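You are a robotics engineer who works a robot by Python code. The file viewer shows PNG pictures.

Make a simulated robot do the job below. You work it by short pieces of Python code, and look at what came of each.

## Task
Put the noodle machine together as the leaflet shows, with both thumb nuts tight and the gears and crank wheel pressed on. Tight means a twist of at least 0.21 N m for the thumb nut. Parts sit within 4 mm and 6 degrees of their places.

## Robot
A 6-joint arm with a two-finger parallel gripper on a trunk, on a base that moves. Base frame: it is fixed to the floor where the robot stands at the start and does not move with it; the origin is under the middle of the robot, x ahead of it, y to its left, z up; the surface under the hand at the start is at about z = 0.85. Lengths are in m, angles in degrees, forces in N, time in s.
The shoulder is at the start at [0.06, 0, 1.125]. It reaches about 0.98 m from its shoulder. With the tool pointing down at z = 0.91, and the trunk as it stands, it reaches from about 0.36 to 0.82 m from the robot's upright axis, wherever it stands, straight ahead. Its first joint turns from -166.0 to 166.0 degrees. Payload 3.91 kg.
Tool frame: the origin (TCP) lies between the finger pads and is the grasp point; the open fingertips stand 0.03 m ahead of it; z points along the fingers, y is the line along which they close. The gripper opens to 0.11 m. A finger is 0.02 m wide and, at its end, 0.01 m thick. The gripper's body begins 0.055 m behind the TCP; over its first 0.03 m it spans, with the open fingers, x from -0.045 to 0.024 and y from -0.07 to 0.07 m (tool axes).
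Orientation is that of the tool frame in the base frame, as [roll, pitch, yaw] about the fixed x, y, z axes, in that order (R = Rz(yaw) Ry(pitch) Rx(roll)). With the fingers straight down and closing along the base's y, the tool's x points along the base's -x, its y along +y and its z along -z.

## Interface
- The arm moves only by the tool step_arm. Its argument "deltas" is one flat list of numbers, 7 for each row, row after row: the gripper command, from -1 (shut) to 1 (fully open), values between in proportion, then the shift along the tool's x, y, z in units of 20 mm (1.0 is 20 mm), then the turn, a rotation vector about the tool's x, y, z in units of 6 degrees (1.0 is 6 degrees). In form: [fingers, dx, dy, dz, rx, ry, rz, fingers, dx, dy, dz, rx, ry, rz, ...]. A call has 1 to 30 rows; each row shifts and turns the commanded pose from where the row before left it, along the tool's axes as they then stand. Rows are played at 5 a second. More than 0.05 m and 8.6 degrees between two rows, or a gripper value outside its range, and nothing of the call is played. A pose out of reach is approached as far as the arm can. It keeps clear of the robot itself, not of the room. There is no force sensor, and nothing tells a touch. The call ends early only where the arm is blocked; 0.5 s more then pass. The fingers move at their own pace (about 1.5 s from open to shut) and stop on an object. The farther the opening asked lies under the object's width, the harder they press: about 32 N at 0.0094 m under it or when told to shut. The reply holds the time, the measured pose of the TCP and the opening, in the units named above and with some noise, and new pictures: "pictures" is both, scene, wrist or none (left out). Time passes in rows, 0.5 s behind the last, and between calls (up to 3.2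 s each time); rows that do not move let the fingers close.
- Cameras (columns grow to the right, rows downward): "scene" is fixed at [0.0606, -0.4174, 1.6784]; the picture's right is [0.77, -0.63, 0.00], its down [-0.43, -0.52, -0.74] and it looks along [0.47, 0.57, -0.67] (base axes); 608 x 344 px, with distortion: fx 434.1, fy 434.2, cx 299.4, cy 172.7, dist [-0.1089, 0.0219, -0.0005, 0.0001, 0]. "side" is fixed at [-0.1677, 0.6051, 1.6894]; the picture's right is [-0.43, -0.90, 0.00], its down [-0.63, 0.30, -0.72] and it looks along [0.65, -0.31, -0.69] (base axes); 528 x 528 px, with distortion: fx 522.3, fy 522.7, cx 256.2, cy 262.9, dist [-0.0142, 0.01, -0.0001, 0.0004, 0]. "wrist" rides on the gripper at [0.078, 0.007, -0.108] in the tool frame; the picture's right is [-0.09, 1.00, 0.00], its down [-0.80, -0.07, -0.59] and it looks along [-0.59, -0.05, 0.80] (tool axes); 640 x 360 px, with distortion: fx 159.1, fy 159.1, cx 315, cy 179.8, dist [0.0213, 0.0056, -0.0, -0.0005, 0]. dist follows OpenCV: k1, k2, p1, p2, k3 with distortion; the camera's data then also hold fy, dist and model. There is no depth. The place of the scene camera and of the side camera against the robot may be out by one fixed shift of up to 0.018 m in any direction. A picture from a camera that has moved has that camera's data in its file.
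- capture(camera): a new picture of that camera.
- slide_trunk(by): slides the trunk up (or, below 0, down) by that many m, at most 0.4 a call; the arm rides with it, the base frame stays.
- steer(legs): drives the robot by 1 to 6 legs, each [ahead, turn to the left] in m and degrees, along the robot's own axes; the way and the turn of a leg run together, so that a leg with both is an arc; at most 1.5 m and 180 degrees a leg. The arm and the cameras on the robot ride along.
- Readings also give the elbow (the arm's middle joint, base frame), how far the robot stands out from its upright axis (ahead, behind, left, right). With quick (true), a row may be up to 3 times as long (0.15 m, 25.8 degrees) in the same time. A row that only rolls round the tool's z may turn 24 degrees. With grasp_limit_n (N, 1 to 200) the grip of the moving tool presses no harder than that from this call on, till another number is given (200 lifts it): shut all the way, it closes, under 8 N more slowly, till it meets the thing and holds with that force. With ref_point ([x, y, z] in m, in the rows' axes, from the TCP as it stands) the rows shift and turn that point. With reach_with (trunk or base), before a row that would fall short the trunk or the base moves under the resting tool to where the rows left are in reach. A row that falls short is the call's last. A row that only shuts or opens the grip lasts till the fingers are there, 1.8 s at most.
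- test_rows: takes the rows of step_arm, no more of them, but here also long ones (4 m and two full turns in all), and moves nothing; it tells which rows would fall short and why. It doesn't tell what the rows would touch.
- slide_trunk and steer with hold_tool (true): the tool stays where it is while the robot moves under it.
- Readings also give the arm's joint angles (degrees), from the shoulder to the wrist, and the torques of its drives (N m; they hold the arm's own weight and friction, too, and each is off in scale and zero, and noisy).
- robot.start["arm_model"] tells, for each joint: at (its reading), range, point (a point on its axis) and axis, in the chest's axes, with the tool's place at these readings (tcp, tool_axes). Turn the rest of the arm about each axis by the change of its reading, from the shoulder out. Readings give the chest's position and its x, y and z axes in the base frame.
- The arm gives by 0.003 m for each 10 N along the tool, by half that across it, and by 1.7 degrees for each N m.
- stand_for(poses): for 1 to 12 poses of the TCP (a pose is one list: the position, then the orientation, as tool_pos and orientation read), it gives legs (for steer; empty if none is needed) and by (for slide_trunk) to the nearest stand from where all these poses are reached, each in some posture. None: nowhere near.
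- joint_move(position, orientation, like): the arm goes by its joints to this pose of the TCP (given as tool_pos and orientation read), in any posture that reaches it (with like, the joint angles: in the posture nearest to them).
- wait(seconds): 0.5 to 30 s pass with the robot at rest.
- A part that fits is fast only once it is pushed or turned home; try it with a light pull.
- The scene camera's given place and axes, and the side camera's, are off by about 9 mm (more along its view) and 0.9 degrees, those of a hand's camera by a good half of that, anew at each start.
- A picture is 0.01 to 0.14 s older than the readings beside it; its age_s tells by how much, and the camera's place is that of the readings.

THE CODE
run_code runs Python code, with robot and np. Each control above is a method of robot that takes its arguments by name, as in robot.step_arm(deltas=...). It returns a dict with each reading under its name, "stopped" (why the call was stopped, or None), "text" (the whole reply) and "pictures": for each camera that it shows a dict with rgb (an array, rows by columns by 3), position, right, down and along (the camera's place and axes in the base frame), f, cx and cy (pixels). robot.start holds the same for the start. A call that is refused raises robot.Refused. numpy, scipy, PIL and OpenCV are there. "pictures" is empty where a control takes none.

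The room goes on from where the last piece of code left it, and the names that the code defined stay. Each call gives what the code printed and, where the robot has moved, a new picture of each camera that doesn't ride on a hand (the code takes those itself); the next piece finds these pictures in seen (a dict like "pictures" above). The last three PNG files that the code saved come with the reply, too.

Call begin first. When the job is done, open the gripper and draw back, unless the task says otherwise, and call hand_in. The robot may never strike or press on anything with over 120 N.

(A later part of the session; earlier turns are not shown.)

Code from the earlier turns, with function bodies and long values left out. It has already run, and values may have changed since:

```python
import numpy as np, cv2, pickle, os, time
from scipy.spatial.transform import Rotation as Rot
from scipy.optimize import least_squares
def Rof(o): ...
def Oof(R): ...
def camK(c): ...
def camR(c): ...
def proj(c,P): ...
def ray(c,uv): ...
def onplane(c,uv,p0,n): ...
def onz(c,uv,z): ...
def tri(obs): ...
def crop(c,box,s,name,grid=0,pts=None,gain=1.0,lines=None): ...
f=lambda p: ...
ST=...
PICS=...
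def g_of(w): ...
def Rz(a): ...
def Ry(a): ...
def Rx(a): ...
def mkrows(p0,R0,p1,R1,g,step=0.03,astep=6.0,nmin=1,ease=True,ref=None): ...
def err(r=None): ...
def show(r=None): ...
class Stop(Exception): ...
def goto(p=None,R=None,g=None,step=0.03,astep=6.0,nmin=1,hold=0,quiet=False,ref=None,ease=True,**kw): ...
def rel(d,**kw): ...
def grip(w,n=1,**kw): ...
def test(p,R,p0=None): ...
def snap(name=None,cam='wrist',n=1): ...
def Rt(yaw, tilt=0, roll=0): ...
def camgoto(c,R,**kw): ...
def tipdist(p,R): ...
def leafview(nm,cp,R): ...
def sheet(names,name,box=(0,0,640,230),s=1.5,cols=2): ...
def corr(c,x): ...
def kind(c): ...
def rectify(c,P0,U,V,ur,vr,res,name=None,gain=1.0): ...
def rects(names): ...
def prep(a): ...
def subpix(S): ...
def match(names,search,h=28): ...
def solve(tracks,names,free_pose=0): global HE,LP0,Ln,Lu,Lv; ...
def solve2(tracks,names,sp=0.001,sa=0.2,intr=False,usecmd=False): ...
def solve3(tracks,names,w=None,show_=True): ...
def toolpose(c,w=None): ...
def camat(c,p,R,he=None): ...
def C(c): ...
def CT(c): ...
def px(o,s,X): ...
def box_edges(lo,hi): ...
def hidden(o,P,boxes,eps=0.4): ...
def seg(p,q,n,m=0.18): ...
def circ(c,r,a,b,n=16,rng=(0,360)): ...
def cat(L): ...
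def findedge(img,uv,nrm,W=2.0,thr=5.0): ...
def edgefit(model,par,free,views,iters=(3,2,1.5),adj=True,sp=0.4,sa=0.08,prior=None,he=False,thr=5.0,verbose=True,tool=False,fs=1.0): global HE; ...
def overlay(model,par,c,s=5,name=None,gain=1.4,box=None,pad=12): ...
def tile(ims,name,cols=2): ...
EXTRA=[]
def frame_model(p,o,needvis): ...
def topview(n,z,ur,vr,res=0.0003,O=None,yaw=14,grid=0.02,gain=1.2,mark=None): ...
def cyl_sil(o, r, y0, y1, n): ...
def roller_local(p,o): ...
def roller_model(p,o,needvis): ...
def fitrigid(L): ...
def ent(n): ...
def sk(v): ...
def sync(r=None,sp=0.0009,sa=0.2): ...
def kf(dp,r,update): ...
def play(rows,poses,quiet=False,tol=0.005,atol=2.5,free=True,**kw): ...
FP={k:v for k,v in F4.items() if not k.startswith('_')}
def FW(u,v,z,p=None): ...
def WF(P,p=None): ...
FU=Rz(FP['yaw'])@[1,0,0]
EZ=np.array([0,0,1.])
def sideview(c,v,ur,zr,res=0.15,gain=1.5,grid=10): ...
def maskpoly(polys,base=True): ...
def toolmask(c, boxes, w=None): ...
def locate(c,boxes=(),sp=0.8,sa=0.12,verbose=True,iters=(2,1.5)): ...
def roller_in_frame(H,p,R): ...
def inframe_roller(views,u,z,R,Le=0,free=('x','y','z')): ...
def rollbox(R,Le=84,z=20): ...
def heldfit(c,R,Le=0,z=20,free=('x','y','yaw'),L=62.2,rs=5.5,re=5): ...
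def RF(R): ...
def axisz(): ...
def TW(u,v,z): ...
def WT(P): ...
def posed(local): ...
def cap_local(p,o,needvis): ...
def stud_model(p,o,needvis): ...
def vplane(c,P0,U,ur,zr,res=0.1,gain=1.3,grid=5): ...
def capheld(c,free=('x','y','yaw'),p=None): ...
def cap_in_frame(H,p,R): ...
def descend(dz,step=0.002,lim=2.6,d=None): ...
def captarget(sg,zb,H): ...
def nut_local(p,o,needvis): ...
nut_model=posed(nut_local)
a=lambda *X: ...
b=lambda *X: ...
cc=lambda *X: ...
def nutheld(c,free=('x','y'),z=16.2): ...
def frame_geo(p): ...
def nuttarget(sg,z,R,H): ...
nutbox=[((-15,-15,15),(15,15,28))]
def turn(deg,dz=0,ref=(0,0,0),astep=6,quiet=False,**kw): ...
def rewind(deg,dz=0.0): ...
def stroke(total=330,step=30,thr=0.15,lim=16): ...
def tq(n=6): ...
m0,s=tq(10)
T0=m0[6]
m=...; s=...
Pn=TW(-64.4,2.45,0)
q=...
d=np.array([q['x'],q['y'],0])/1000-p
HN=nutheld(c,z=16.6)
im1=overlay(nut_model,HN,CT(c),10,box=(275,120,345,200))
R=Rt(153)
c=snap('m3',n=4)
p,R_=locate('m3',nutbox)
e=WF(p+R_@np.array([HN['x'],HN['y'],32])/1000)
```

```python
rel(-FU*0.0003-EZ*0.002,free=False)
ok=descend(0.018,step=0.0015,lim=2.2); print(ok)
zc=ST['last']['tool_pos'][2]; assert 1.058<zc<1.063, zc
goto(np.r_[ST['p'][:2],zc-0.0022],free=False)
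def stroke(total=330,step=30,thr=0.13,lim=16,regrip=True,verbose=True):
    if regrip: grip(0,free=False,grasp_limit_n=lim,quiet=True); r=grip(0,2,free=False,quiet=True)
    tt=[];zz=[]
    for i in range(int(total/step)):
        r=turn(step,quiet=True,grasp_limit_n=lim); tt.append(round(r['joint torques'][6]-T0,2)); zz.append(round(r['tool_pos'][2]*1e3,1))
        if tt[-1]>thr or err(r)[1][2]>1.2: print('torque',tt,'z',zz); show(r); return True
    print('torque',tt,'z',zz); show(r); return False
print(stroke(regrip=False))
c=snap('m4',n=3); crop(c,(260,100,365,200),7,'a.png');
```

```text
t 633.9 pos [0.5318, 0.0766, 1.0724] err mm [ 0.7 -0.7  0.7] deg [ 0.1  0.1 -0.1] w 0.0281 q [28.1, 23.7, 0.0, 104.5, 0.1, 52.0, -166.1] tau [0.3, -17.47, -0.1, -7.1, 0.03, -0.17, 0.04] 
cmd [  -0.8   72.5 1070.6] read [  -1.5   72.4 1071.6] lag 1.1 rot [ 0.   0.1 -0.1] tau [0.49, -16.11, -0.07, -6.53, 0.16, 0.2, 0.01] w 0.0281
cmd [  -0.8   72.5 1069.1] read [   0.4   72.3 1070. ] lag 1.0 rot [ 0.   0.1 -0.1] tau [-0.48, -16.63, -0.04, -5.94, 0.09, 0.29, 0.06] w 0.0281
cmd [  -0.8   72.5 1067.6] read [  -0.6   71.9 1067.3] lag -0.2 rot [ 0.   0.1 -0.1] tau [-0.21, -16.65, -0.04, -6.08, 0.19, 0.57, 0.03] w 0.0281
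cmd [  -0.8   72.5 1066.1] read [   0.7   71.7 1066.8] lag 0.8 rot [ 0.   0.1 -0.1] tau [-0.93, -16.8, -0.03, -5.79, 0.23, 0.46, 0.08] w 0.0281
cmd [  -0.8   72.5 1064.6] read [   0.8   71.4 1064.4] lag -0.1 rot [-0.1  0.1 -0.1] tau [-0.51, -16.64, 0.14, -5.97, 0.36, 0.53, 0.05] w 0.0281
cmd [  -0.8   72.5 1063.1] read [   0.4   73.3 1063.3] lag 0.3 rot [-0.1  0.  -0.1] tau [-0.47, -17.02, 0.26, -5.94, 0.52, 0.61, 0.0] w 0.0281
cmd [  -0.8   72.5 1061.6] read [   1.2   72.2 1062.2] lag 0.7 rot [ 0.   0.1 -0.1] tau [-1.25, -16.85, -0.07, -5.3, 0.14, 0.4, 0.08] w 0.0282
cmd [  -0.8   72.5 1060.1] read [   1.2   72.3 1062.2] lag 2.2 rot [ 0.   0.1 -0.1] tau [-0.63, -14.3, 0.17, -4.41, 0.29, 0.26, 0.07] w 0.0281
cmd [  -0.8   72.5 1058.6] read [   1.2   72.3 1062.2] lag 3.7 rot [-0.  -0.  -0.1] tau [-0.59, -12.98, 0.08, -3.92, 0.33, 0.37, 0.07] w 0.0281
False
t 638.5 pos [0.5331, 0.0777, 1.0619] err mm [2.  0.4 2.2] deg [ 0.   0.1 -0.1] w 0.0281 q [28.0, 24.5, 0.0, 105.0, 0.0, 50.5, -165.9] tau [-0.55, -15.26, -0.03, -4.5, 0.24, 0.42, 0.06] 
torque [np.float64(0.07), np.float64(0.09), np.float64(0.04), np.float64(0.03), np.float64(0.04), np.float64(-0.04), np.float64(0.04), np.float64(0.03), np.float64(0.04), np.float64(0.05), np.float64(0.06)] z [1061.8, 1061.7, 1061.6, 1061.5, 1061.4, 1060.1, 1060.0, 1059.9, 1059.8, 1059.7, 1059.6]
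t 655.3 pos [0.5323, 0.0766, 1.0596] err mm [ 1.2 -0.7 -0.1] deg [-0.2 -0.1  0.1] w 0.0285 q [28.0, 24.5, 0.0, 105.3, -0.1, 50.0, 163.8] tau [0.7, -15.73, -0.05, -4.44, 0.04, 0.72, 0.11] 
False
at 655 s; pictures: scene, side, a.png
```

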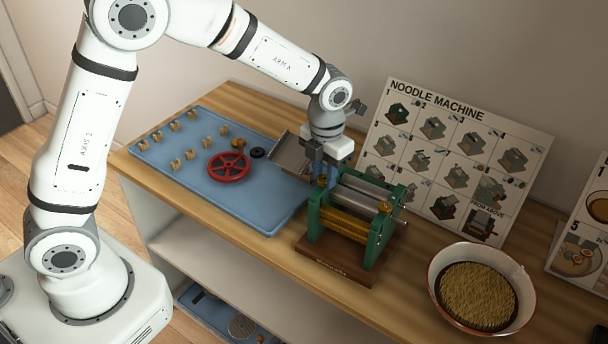

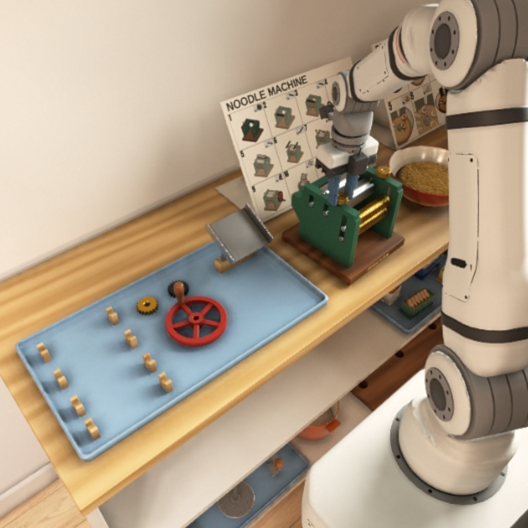

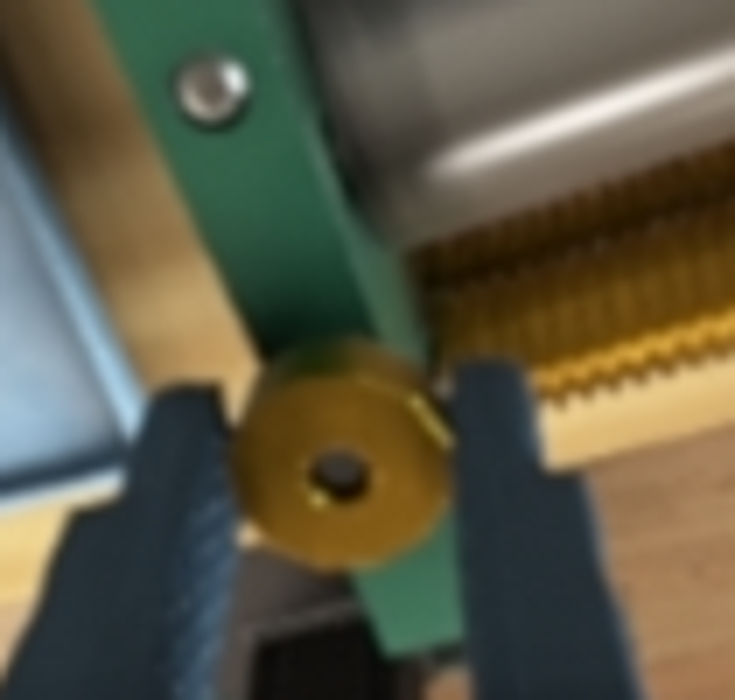

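```python
for k in range(5):
    rewind(330,dz=-0.0011)
    if k==0:
        goto(FW(0.3,72.3,ST['p'][2]*1000),free=False); c=snap('m5',n=3); locate('m5',nutbox); nutheld(c,z=16.6)
    t=stroke(step=30 if k<2 else 15)
    if t: break
print(t,k)
c=snap('m6',n=3); crop(c,(260,100,365,200),7,'a.png');
```

```text
t 661.1 pos [0.532, 0.0775, 1.0596] err mm [0.9 0.2 1. ] deg [ 0.   0.3 -0. ] w 0.0393 q [27.9, 24.7, 0.0, 105.2, -0.1, 50.3, -165.9] tau [-0.26, -18.39, 0.13, -6.96, 0.07, -0.02, 0.12] 
t 661.6 pos [0.5333, 0.077, 1.0605] err mm [ 1.1 -0.4  2.2] deg [ 0.   0.1 -0.3] w 0.0393 q [28.0, 24.8, 0.0, 105.0, -0.1, 50.3, -165.7] tau [0.4, -17.44, -0.33, -7.32, 0.04, -0.05, 0.06] 
n 50 tool in frame [   0.07   71.8  1058.86] cmd [   0.3   72.3 1058.6] rot vs cmd (frame axes) [ 0.02  0.1  -0.23]
x=-0.26(0.17) y=0.16(0.13)
n [33] med px [0.24]
torque [np.float64(0.04), np.float64(0.01), np.float64(0.06), np.float64(0.04), np.float64(0.02), np.float64(0.06), np.float64(0.07), np.float64(0.06), np.float64(0.01), np.float64(-0.01), np.float64(0.04)] z [1058.5, 1058.4, 1058.3, 1058.2, 1058.1, 1057.2, 1057.1, 1057.0, 1056.9, 1056.9, 1056.8]
t 680.4 pos [0.5318, 0.0764, 1.0568] err mm [-0.4 -1.  -1.5] deg [ 0.1 -0.  -0.2] w 0.0285 q [28.0, 24.8, 0.0, 105.4, 0.1, 49.8, 164.0] tau [0.05, -20.76, -0.03, -9.28, 0.17, -0.39, 0.09] 
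t 687.1 pos [0.5323, 0.0763, 1.0567] err mm [ 0.1 -1.1 -0.5] deg [ 0.1  0.1 -0.2] w 0.0398 q [28.0, 24.9, 0.0, 105.2, 0.0, 50.0, -165.8] tau [0.64, -18.02, -0.12, -6.93, 0.04, -0.15, 0.04] 
torque [np.float64(0.06), np.float64(0.03), np.float64(-0.03), np.float64(0.08), np.float64(-0.01), np.float64(0.06), np.float64(0.04), np.float64(0.03), np.float64(0.02), np.float64(0.05), np.float64(0.02)] z [1057.2, 1057.1, 1057.0, 1057.7, 1057.6, 1057.5, 1057.4, 1057.3, 1057.2, 1056.2, 1056.1]
t 705.8 pos [0.5332, 0.0778, 1.0561] err mm [ 1.   0.4 -1.1] deg [ 0.1  0.1 -0.2] w 0.0287 q [28.0, 24.9, 0.0, 105.3, 0.1, 49.9, 164.1] tau [0.16, -20.63, -0.06, -9.29, 0.26, -0.54, 0.07] 
t 712.2 pos [0.5322, 0.0776, 1.0558] err mm [ 0.   0.2 -0.3] deg [-0.1  0.3 -0.3] w 0.0396 q [27.9, 25.1, 0.0, 105.2, -0.1, 50.0, -165.6] tau [0.51, -17.29, 0.09, -7.01, 0.04, -0.14, 0.08] 
torque [np.float64(0.02), np.float64(0.05), np.float64(0.0), np.float64(0.02), np.float64(0.07), np.float64(-0.02), np.float64(0.06), np.float64(0.01), np.float64(0.03), np.float64(0.02), np.float64(-0.01), np.float64(0.06), np.float64(-0.07), np.float64(0.04), np.float64(-0.03), np.float64(-0.03), np.float64(-0.03), np.float64(0.02), np.float64(-0.05), np.float64(0.02), np.float64(-0.03), np.float64(0.03)] z [1055.3, 1055.3, 1055.2, 1055.2, 1055.1, 1055.1, 1055.0, 1055.0, 1054.9, 1054.9, 1055.4, 1055.4, 1055.3, 1055.3, 1055.3, 1055.2, 1055.2, 1055.1, 1055.1, 1055.0, 1055.0, 1054.9]
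t 737.8 pos [0.5329, 0.0766, 1.0549] err mm [ 0.7 -0.8 -1.2] deg [ 0.1  0.1 -0.3] w 0.0286 q [28.0, 25.0, 0.0, 105.4, 0.2, 49.6, 164.1] tau [0.01, -20.58, 0.15, -9.38, 0.13, -0.4, 0.08] 
t 744.5 pos [0.5322, 0.0772, 1.0548] err mm [ 0.  -0.2 -0.2] deg [ 0.1  0.1 -0.5] w 0.0396 q [28.0, 25.0, 0.0, 105.5, 0.1, 49.6, -165.5] tau [0.11, -18.21, 0.01, -7.27, 0.08, -0.02, 0.11] 
torque [np.float64(-0.05), np.float64(0.07), np.float64(0.01), np.float64(-0.01), np.float64(0.03), np.float64(-0.02), np.float64(0.07), np.float64(0.06), np.float64(0.19)] z [1054.6, 1054.5, 1054.4, 1054.4, 1054.3, 1054.3, 1054.2, 1054.2, 1054.2]
t 757.0 pos [0.5319, 0.0775, 1.0542] err mm [-0.3  0.1 -0.8] deg [ 0.1  0.4 -0.1] w 0.0287 q [28.0, 25.2, 0.0, 105.3, 0.0, 49.9, -30.8] tau [-1.04, -21.79, 0.17, -11.3, 0.53, -0.73, 0.24] 
True 3
at 757 s; pictures: scene, side, a.png
```

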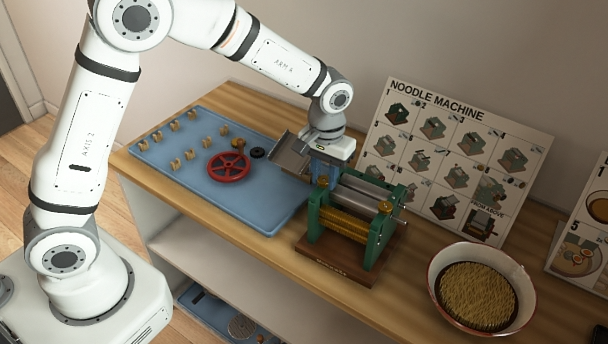

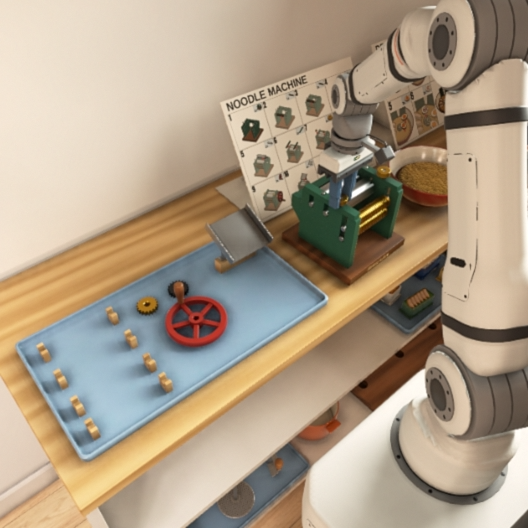

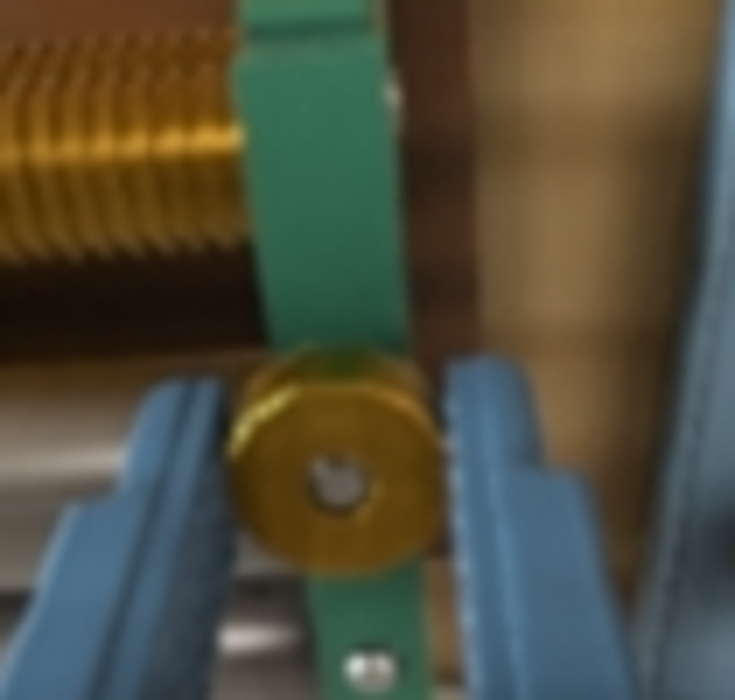

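```python
grip(0.040,free=False,tol=0.009)
grip(0,free=False,grasp_limit_n=24); grip(0,2,free=False)
tt=[]
for i in range(20):
    r=turn(3,hold=1,quiet=True); tt.append(float(round(r['joint torques'][6]-T0,2)))
    if len(tt)>3 and np.mean(tt[-3:])>0.335 or tt[-1]>0.45: break
print(tt); show(r)
c=snap('m7',n=3)
grip(0.042,free=False,grasp_limit_n=200,tol=0.009)
rel([0,0,0.06],step=0.012)
EXTRA.append(((-15,57,1022),(15,87,1039)))
goto(FW(40,0,1110),Rt(17.6),g=1.0,hold=2); c2=snap('m8',n=3); locate('m8')
F5=edgefit(frame_model,FP,['x','y','yaw'],[{k:v for k,v in c2.items() if k!='adj'}],adj=False,iters=(2,1.5))
tile([crop(c,(260,100,365,200),7,None),overlay(frame_model,FP,C(c2),4.5,box=(210,0,410,190))],'a.png')
```

```text
t 758.6 pos [0.5337, 0.077, 1.0537] err mm [ 1.5 -0.4 -1.3] deg [ 0.   0.2 -0.3] w 0.0397 q [27.9, 25.1, 0.0, 105.3, -0.1, 49.8, -30.6] tau [0.23, -17.5, -0.14, -6.84, 0.09, -0.11, 0.04] 
t 760.1 pos [0.5339, 0.0767, 1.0533] err mm [ 1.7 -0.7 -1.7] deg [ 0.   0.2 -0.3] w 0.0285 q [27.9, 25.2, 0.0, 105.2, -0.1, 49.8, -30.6] tau [0.03, -20.73, 0.03, -8.62, 0.1, -0.24, 0.03] 
t 761.2 pos [0.5339, 0.0767, 1.0533] err mm [ 1.7 -0.7 -1.7] deg [ 0.   0.2 -0.3] w 0.0285 q [27.9, 25.2, 0.0, 105.3, -0.1, 49.8, -30.6] tau [-0.08, -22.04, 0.0, -9.6, 0.18, -0.43, 0.03] 
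[0.16, 0.15, 0.23, 0.15, 0.13, 0.21, 0.25, 0.26, 0.26, 0.24, 0.3, 0.34, 0.26, 0.28, 0.3, 0.32, 0.29, 0.37, 0.33, 0.32]
t 771.5 pos [0.5326, 0.0766, 1.0551] err mm [ 0.4 -0.8  0.1] deg [-0.   0.   0.2] w 0.0285 q [28.0, 25.0, 0.0, 105.5, -0.1, 49.4, 28.9] tau [-0.75, -20.33, 0.03, -7.86, 0.61, 0.16, 0.37] 
t 773.0 pos [0.5331, 0.0784, 1.0553] err mm [0.9 1.  0.3] deg [-0.2  0.  -0.4] w 0.0426 q [27.9, 25.0, 0.0, 105.4, -0.1, 49.5, 29.5] tau [0.35, -17.2, 0.02, -6.54, 0.06, -0.14, 0.05] 
t 774.6 pos [0.5319, 0.0765, 1.1159] err mm [-0.2 -0.7  0.7] deg [-0.1 -0.1 -0.3] w 0.0426 q [28.0, 20.6, 0.0, 101.7, -0.1, 57.6, 29.4] tau [-0.01, -16.8, 0.2, -7.82, 0.08, 0.02, 0.09] 
t 777.2 pos [0.5929, 0.0206, 1.1097] err mm [0.9 0.1 0. ] deg [-0.1 -0.  -0.4] w 0.11 q [32.1, 30.6, 0.0, 86.6, -0.1, 62.7, -34.3] tau [-0.24, -20.01, 0.12, -7.79, -0.03, -0.05, 0.08] 
n 130 tool in frame [  40.15   -0.44 1109.4 ] cmd [  40.1    -0.09 1110.03] rot vs cmd (frame axes) [-0.06  0.02 -0.34]
x=554.20(0.08) y=8.75(0.13) yaw=17.71(0.06)
n [130] med px [0.19]
at 777 s; pictures: scene, side, a.png
```

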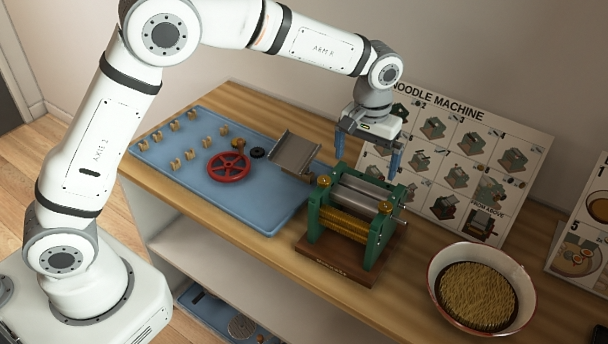

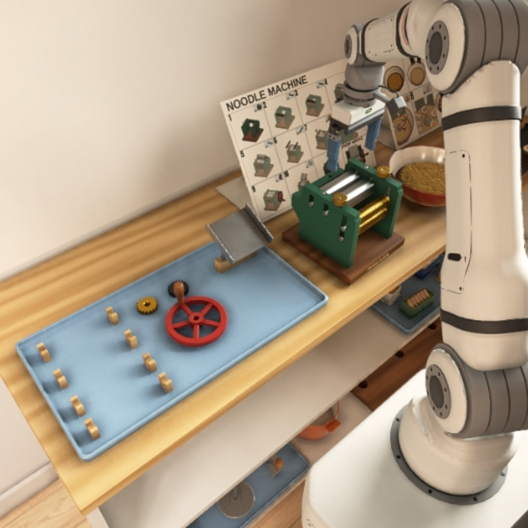

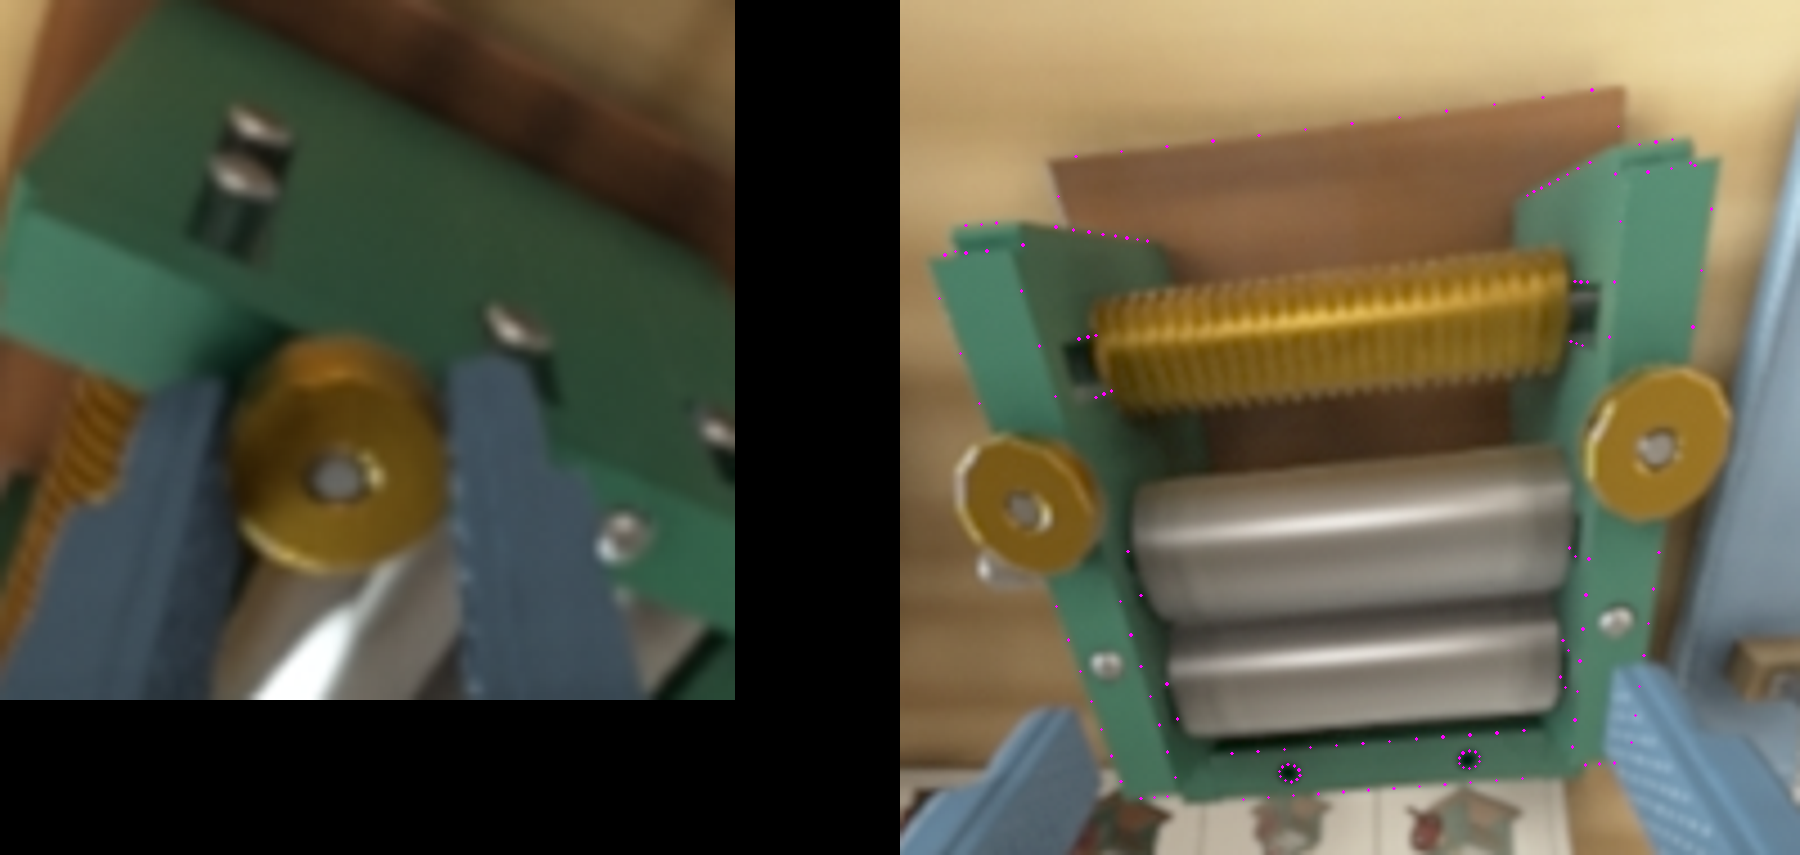

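```python
goto(FW(0,-72.35,1085),Rt(24.3),g=g_of(0.042))
goto(FW(0,-72.35,1055),step=0.006,hold=1)
grip(0,free=False,grasp_limit_n=24); grip(0,2,free=False)
tt=[]
for i in range(5):
    r=turn(3,hold=1,quiet=True); tt.append(float(round(r['joint torques'][6]-T0,2)))
    if tt[-1]>0.42: break
print(tt); show(r)
grip(0.042,free=False,grasp_limit_n=200,tol=0.009)
rel([0,0,0.05],step=0.012)
views=[('s0',FW(60,-125,1075),Rt(17.6)),('s1',FW(48,-85,1085),Rt(107.6)),('s2',FW(48,-90,1090),Rt(107.6,20)),('s3',FW(60,-130,1070),Rt(60,25))]
for nm,p,R in views:
    goto(p,R,astep=8,hold=2,g=g_of(0.09)); c=snap(nm,n=4); locate(nm)
sheet([v[0] for v in views],'a.png')
```

```text
t 778.5 pos [0.5775, -0.0605, 1.0842] err mm [ 1.6  0.  -0.3] deg [ 0.2  0.1 -0.4] w 0.042 q [40.1, 34.0, 0.0, 85.1, 0.1, 61.1, -49.1] tau [-0.2, -21.68, 0.12, -7.34, -0.06, -0.12, 0.11] 
t 780.2 pos [0.5755, -0.0606, 1.0535] err mm [-0.1 -0.1 -0.9] deg [ 0.1  0.1 -0.4] w 0.042 q [40.1, 35.8, 0.0, 87.0, 0.1, 57.3, -49.0] tau [0.19, -20.83, -0.2, -7.78, 0.01, 0.02, 0.05] 
t 781.2 pos [0.5758, -0.0596, 1.0529] err mm [ 0.2  0.9 -1.5] deg [ 0.2  0.2 -0.3] w 0.0283 q [40.0, 35.8, 0.0, 86.9, 0.1, 57.4, -48.9] tau [0.01, -21.19, 0.18, -7.77, -0.06, -0.32, 0.12] 
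t 781.7 pos [0.5758, -0.0596, 1.0529] err mm [ 0.2  0.9 -1.5] deg [ 0.2  0.2 -0.3] w 0.0283 q [40.0, 35.9, 0.0, 86.9, 0.1, 57.4, -48.9] tau [0.15, -21.05, 0.11, -7.68, 0.04, -0.3, 0.04] 
[0.31, 0.36, 0.33, 0.35, 0.35]
t 784.4 pos [0.5756, -0.0596, 1.0529] err mm [ 0.   0.9 -1.5] deg [0.1 0.1 0.4] w 0.0283 q [40.0, 35.8, 0.0, 87.0, 0.1, 57.4, -34.7] tau [0.71, -22.25, 0.13, -8.38, 0.34, -0.03, 0.4] 
t 785.1 pos [0.5757, -0.06, 1.0551] err mm [0.1 0.5 0.7] deg [ 0.1  0.1 -0.1] w 0.0425 q [40.0, 35.8, 0.0, 86.9, 0.1, 57.5, -34.1] tau [0.07, -21.13, 0.01, -7.49, 0.04, 0.0, 0.06] 
t 786.7 pos [0.5745, -0.0616, 1.1042] err mm [-0.9 -0.9 -0.2] deg [ 0.1  0.1 -0.1] w 0.0425 q [40.1, 32.8, 0.0, 83.8, 0.1, 63.6, -34.1] tau [-0.03, -21.67, -0.01, -7.69, 0.06, -0.14, 0.06] 
t 788.1 pos [0.6496, -0.0924, 1.0733] err mm [ 0.7  0.1 -1.1] deg [-0.   0.3 -0.2] w 0.0895 q [39.8, 46.6, 0.0, 63.8, -0.1, 69.8, -42.2] tau [0.28, -24.71, -0.17, -8.01, 0.06, -0.14, 0.08] 
n 104 tool in frame [  59.99 -124.99 1073.45] cmd [  60.07 -125.03 1074.76] rot vs cmd (frame axes) [ 0.09  0.11 -0.15]
t 791.1 pos [0.6258, -0.0587, 1.0859] err mm [ 0.5 -0.6  1.1] deg [-0.1 -0.1  0.1] w 0.0895 q [38.0, 40.1, 0.0, 73.9, 0.1, 65.9, -130.8] tau [0.01, -22.97, 0.12, -7.9, 0.08, -0.11, 0.12] 
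n 84 tool in frame [  47.23  -85.27 1084.83] cmd [  48.04  -85.08 1085.17] rot vs cmd (frame axes) [-0.11 -0.08  0.05]
t 792.4 pos [0.6252, -0.06, 1.091] err mm [-1.6  2.8  1.3] deg [-0.1 -0.   0. ] w 0.0895 q [42.6, 48.9, 0.0, 58.7, 13.8, 86.9, -137.8] tau [0.17, -25.52, -0.09, -7.71, 0.29, 0.12, 0.11] 
n 131 tool in frame [  47.15  -89.03 1090.84] cmd [  48.  -90. 1090.] rot vs cmd (frame axes) [-0.18  0.06 -0.03]
t 794.4 pos [0.6489, -0.0971, 1.0686] err mm [-1.2  0.2 -0.9] deg [-0.1  0.  -0.3] w 0.0895 q [47.5, 47.7, 0.0, 65.5, 26.7, 70.0, -102.3] tau [-0.03, -25.0, 0.04, -7.89, 0.5, -0.04, -0.01] 
n 106 tool in frame [  59.13 -129.38 1069.19] cmd [  59.81 -129.96 1069.88] rot vs cmd (frame axes) [-0.11 -0.1  -0.22]
at 794 s; pictures: scene, side, a.png
```

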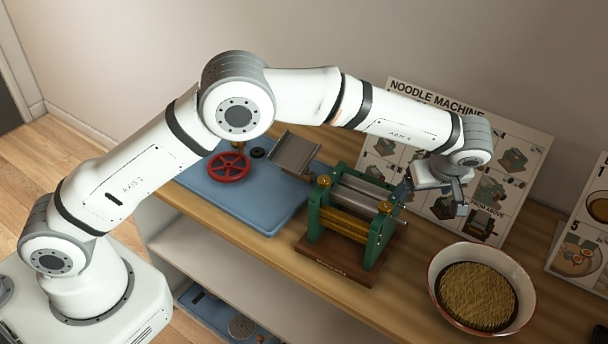

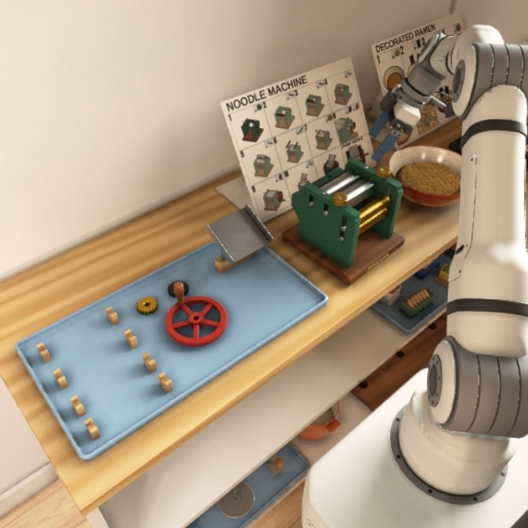

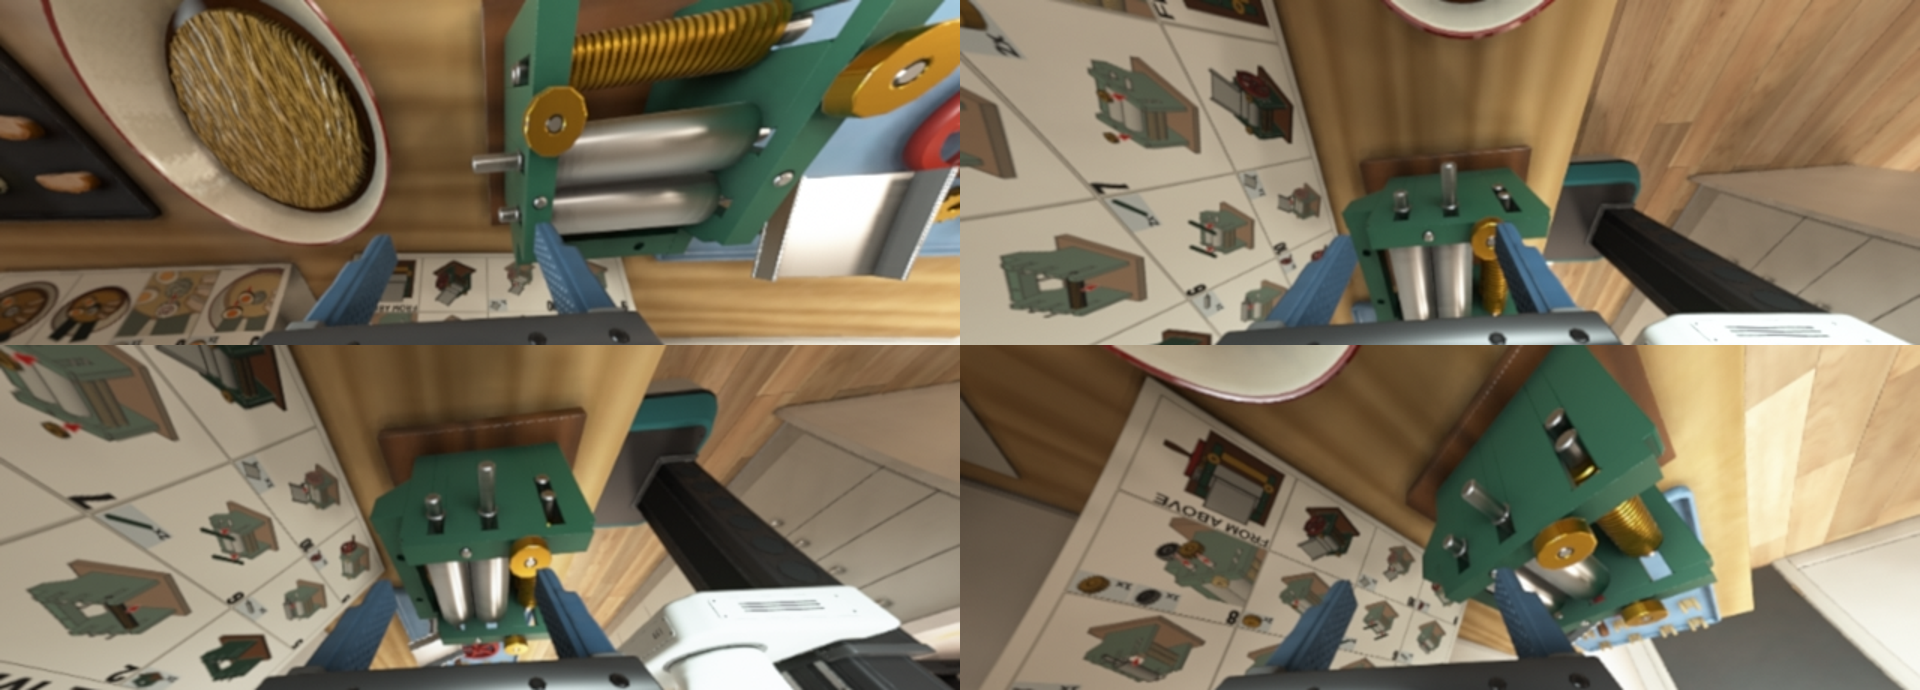

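```python
lib10=r'''
def shaft_model(p,o,needvis):
    R=Rz(FP['yaw']); t=np.array([FP['x'],FP['y'],FP.get('dz',0)]); ol=R.T@(o*1000-t); E=[]
    for k in p.get('which','12'):
        c=np.array([p['u'+k],0,p['z'+k]]); ve=p['e'+k]; oo=ol-c
        L=cyl_sil(oo,p['r'],ve+2,p.get('vb'+k,-85.5),8 if k=='1' else 4)
        a=np.degrees(np.arctan2(oo[2],oo[0]))
        if oo[1]<ve: L.append(circ((0,ve+1.2,0),p['r']-0.15,(1,0,0),(0,0,1),8,(a+180-60,a+180+77)))
        else: L.append(circ((0,ve+0.6,0),p['r']-0.6,(1,0,0),(0,0,1),8,(a-60,a+77)))
        P,T=cat(L); E.append((P+c,T))
    P,T=cat(E); return (P@R.T+t)/1000,T@R.T,np.ones(len(P),bool)
shaft_model.viewdep=True
def ring_local(p,o,needvis):
    P,T=circ((0,0,0),p['r'],(1,0,0),(0,1,0),60); return P,T,np.ones(len(P),bool)
ring_model=posed(ring_local)
def gear_local(p,o,needvis):
    N=p['N']; E=[]; vis=[]
    for k in range(N):
        for s in (1,-1):
            a0=(k+s*p['wt'])*2*np.pi/N; a1=(k+s*p['wr'])*2*np.pi/N
            E.append(seg((p['ro']*np.cos(a0),p['ro']*np.sin(a0),0),(p['ri']*np.cos(a1),p['ri']*np.sin(a1),0),1,0.5)); vis.append(True)
    E.append(circ((0,0,0),p['r'],(1,0,0),(0,1,0),16)); vis+=[True]*16
    P,T=cat(E); return P,T,np.array(vis)
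gear_model=posed(gear_local)
def wheel_local(p,o,needvis):
    E=[circ((0,0,0),p['r'],(1,0,0),(0,1,0),14),circ((0,0,0),p['rh'],(1,0,0),(0,1,0),20),circ((0,0,p['zr']),p['ro'],(1,0,0),(0,1,0),50,(12,355)),circ((0,0,p['zr']),p['ri'],(1,0,0),(0,1,0),50,(12,355))]
    P,T=cat(E); vis=np.ones(len(P),bool)
    rad=P[:,:2]/np.linalg.norm(P[:,:2],axis=1,keepdims=True); f=((o[:2]-P[:,:2])*rad).sum(1)
    vis[14:34]=f[14:34]<8; vis[34:84]=f[34:84]<0; vis[84:]=f[84:]>0
    S=[]
    for k in range(5):
        a=np.radians(72*k); d=np.array([np.cos(a),np.sin(a),0]); n=np.array([-np.sin(a),np.cos(a),0])
        for s in (1,-1):
            S.append(seg(d*18+n*s*p['ws']+[0,0,p['zs']],d*42+n*s*p['ws']+[0,0,p['zs']],4,0.1)); vis=np.r_[vis,[(o@n)*s<p['ws']+5]*4]
    P2,T2=cat(S); return np.vstack([P,P2]),np.vstack([T,T2]),vis
wheel_model=posed(wheel_local)
'''
open('lib10.py','w').write(lib10); exec(lib10)
SH=edgefit(shaft_model,dict(u1=26.7,z1=985.5,e1=-118.5,u2=68.8,z2=985.5,e2=-98.2,r=6),['u1','z1','e1','u2','z2','e2','r'],['s0','s1','s2','s3','k4','n3','n7'],adj=False,iters=(2,1.5))
ims=[overlay(shaft_model,SH,C(n),7,pad=10) for n in ('s0','s2','s3','n3')]
P1=onz(C('s0'),(258,100),0.93); P2=onz(C('s0'),(207,162),0.93); print(WF(P1),WF(P2))
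pts=[(C('s0'),(257,95)),(C('s0'),(207,161.5)),(C('s0'),(100,112)),(C('s0'),(240,40)),(C('s1'),(340,24)),(C('s3'),(200,38)),(C('f1'),(202,135)),(C('f1'),(165,163)),(C('f1'),(60,108)),(C('f1'),(135,35))]
def fb(x):
    r=[]
    for c,uv in pts: P=onz(c,uv,x[2]); r.append(np.hypot(P[0]-x[0],P[1]-x[1])-x[3])
    return r
s=least_squares(fb,[0.63,-0.31,0.93,0.11]); print('bowl',WF(s.x[:3]),s.x[3],np.round(s.fun*1000,1))
BOWL=edgefit(ring_model,dict(x=s.x[0]*1e3,y=s.x[1]*1e3,z=s.x[2]*1e3,r=s.x[3]*1e3),['x','y','z','r'],['s0','s1','s3','f0','f1','f6','g6','g7'],adj=False,iters=(3,2)); print(WF(np.array([BOWL['x'],BOWL['y'],BOWL['z']])/1000))
tile(ims,'a.png')
tile([topview(n,0.873,(0.108,0.165),(v-0.028,v+0.028),0.00012,grid=0.01) for n,v in [('u4',-0.0325),('u5',-0.0325),('u6',-0.0325),('u4',0.044),('u9',0.044),('u11',0.044)]],'b.png',3)
```

```text
u1=27.57(0.09) z1=984.75(0.40) e1=-115.75(0.17) u2=69.63(0.15) z2=986.88(0.43) e2=-96.86(0.11) r=6.04(0.07)
n [32, 35, 34, 21, 24, 34, 31] med px [0.69, 0.3, 0.34, 0.29, 0.65, 0.19, 0.39]
[  20.0898 -196.0081  930.35  ] [ 110.4493 -315.8011  930.35  ]
bowl [   2.0188 -303.7492  927.7712] 0.11070813491114374 [ -2.6  -1.1  11.2   3.9   0.3   2.5  -1.3  -1.1 -10.3  -1.5]
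x=644.43(0.16) y=-280.79(0.23) z=936.00(0.25) r=108.84(0.18)
n [39, 9, 8, 23, 35, 24, 56, 49] med px [0.39, 0.31, 0.27, 0.23, 0.21, 0.4, 0.36, 0.28]
[  -1.2005 -303.1071  936.3546]
at 794 s; pictures: a.png, b.png
```

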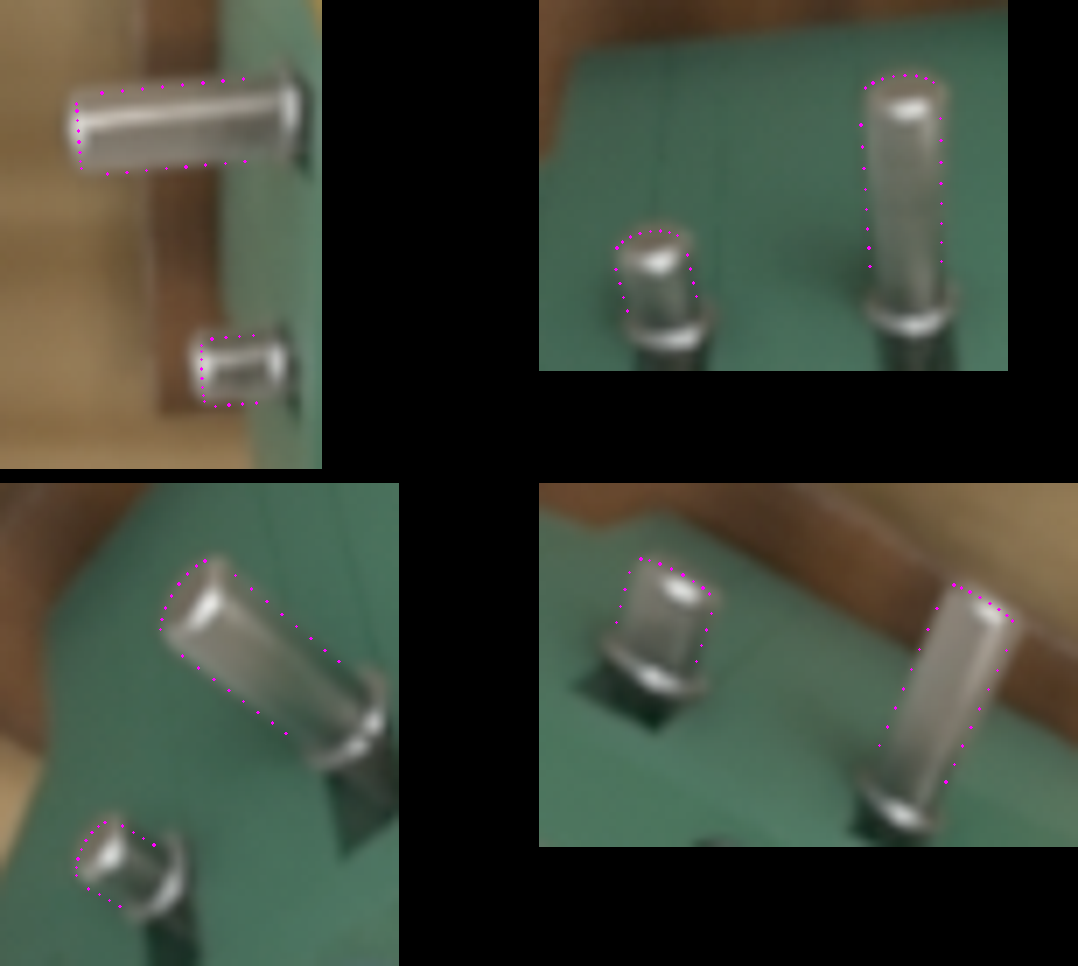

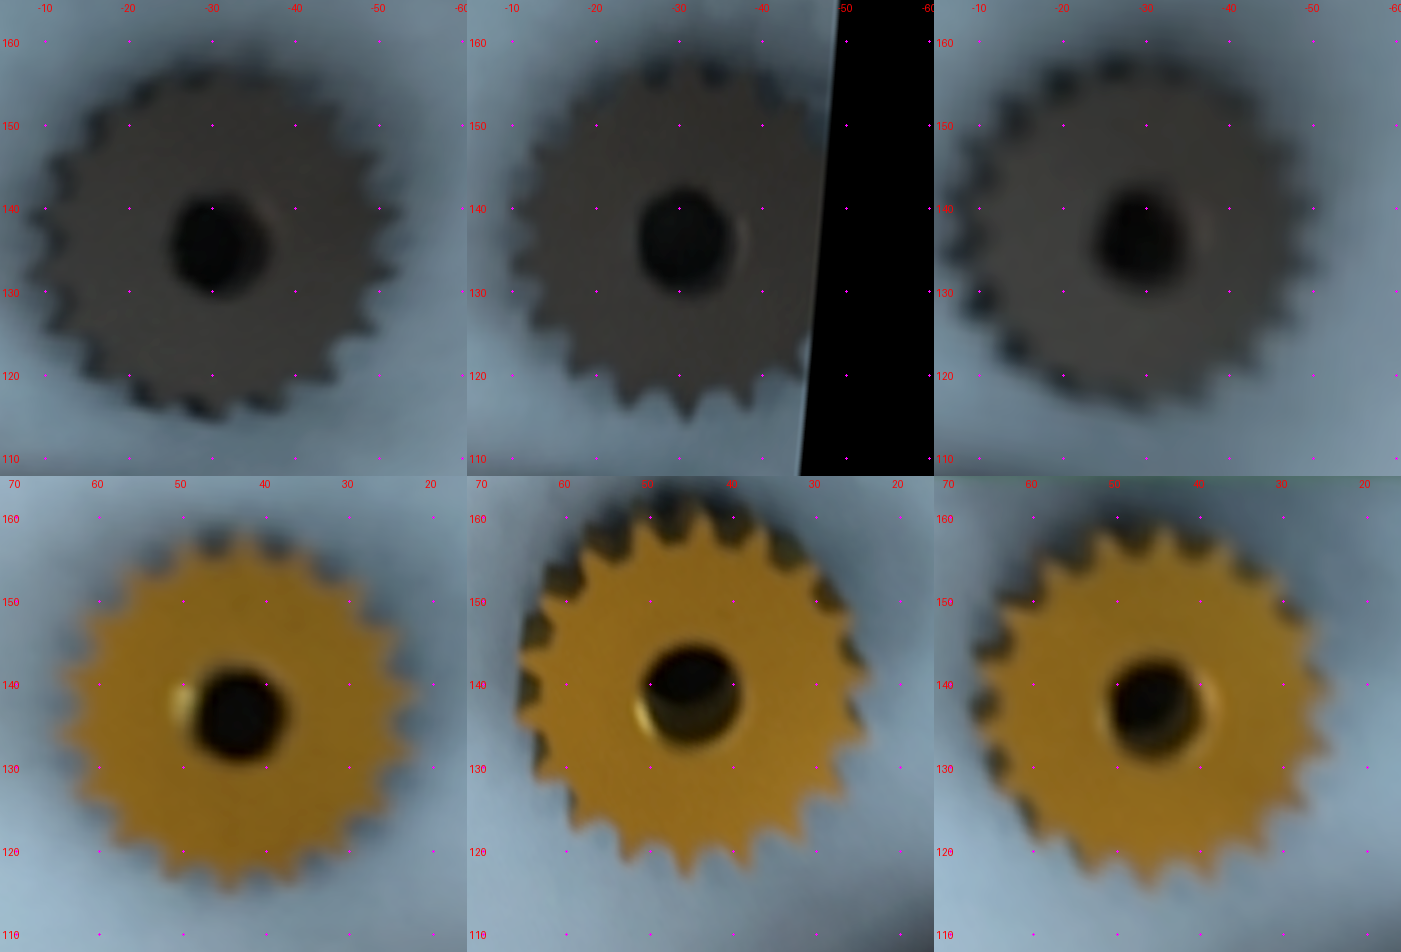

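```python
GE={}
for nm,(u,v,ph),vs in [('k',(136,-30.7,0),['u4','u5','u6','t1','t2','t6']),('g',(136.3,43.7,-3),['u3','u4','u5','u6','u11','t2','t6'])]:
    P=TW(u,v,871.5)*1000
    GE[nm]=q=edgefit(gear_model,dict(x=P[0],y=P[1],z=871.5,yaw=14+ph,N=18,ro=21.7,ri=18.5,wt=0.07,wr=0.35,r=6.2),['x','y','z','yaw','r'],vs,iters=(1.5,1.2),thr=3); print(WT(np.array([q['x'],q['y'],q['z']])/1000))
P=TW(41,-10,878)*1000
WH=edgefit(wheel_model,dict(x=P[0],y=P[1],z=878,yaw=14+3,r=6.2,rh=14,ro=56,ri=45,zr=-4,zs=-5,ws=4),['x','y','z','yaw','r','rh','ro','ri','zr','ws','zs'],['u0','u2','u3','u5','u6','t0','t1','t2','t3'],iters=(4,3,2,1.5)); print(WT(np.array([WH['x'],WH['y'],WH['z']])/1000))
tile([overlay(wheel_model,WH,WH['_cams'][i],4.2,pad=8) for i in (0,2,3,6,7,8)],'a.png',3)
lib11=r'''
AM=robot.start['arm_model']
def FK(q,base):
    # base=(x,y,heading,chest z); q 7 angles; returns tcp,R,joint points
    Rb=Rz(base[2]); tb=np.array([base[0],base[1],base[3]]); R=np.eye(3); t=np.zeros(3); pts=[]
    for i in range(7):
        a=np.array(AM['axis'][i],float); p=np.array(AM['point'][i]); pts.append(Rb@(R@p+t)+tb)
        if np.linalg.norm(a)<0.5: continue
        Ri=Rot.from_rotvec(a/np.linalg.norm(a)*np.radians(q[i]-AM['at'][i])).as_matrix()
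        t=R@(p-Ri@p)+t; R=R@Ri
    return Rb@(R@AM['tcp']+t)+tb, Rb@R@np.array(AM['tool_axes']).T, pts
IDX=[0,1,3,4,5,6]
def IK(p,R,base,q0):
    def fun(x):
        q=np.zeros(7); q[IDX]=x; pp,RR,_=FK(q,base); return np.r_[(pp-p)*100,Rot.from_matrix(RR.T@R).as_rotvec()*10]
    s=least_squares(fun,np.array(q0,float)[IDX],method='lm'); q=np.zeros(7); q[IDX]=s.x
    lo,hi=np.array(AM['range']).T; marg=min((q-lo)[IDX].min(),(hi-q)[IDX].min())
    return q,(marg if s.cost<1e-3 else -999)
def curbase():
    r=ST['last']; return (*r['robot x, y, heading'],r['chest position'][2])
'''
open('lib11.py','w').write(lib11); exec(lib11)
print(FK(ST['last']['joint angles'],curbase())[:2],ST['p'],ST['R'])
```

```text
x=589.20(0.22) y=422.61(0.27) z=871.04(0.55) yaw=13.64(0.22) r=5.86(0.07)
n [35, 37, 44, 35, 48, 48] med px [0.19, 0.2, 0.11, 0.27, 0.16, 0.24]
[135.6989 -31.1394 871.0357]
x=571.69(0.18) y=496.10(0.18) z=871.29(0.45) yaw=11.20(0.15) r=5.71(0.06)
n [52, 52, 49, 52, 51, 50, 50] med px [0.26, 0.13, 0.17, 0.22, 0.14, 0.23, 0.35]
[136.4881  44.4038 871.2852]
x=488.82(0.16) y=418.66(0.16) z=878.42(0.32) yaw=14.19(0.11) r=5.95(0.06) rh=14.31(0.08) ro=49.38(0.10) ri=49.64(0.09) zr=-1.31(0.19) ws=4.93(0.09) zs=-5.09(0.26)
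n [87, 99, 100, 71, 78, 78, 104, 62, 77] med px [0.12, 0.11, 0.13, 0.15, 0.19, 0.16, 0.12, 0.16, 0.09]
[ 37.3421 -10.69   878.4225]
(array([ 0.6515, -0.0971,  1.0703]), array([[-0.4529, -0.866 ,  0.2119],
       [-0.785 ,  0.5001,  0.3656],
       [-0.4226, -0.0007, -0.9063]])) [ 0.6501 -0.0973  1.0695] [[-0.4536 -0.8658  0.2114]
 [-0.7847  0.5005  0.3658]
 [-0.4225  0.0001 -0.9064]]
at 794 s; pictures: none, as the robot has not moved
```

```python
tile([topview(n,0.8765,(-0.025,0.10),(-0.073,0.052),0.00025,grid=0.01) for n in ('t1','u3','u6')]+[crop(PICS['u0'],(375,75,515,215),3.57,None),crop(PICS['t2'],(55,0,235,130),2.8,None),crop(PICS['t7'],(425,140,600,230),2.85,None)],'a.png',3)
```

```text
at 794 s; pictures: a.png
```

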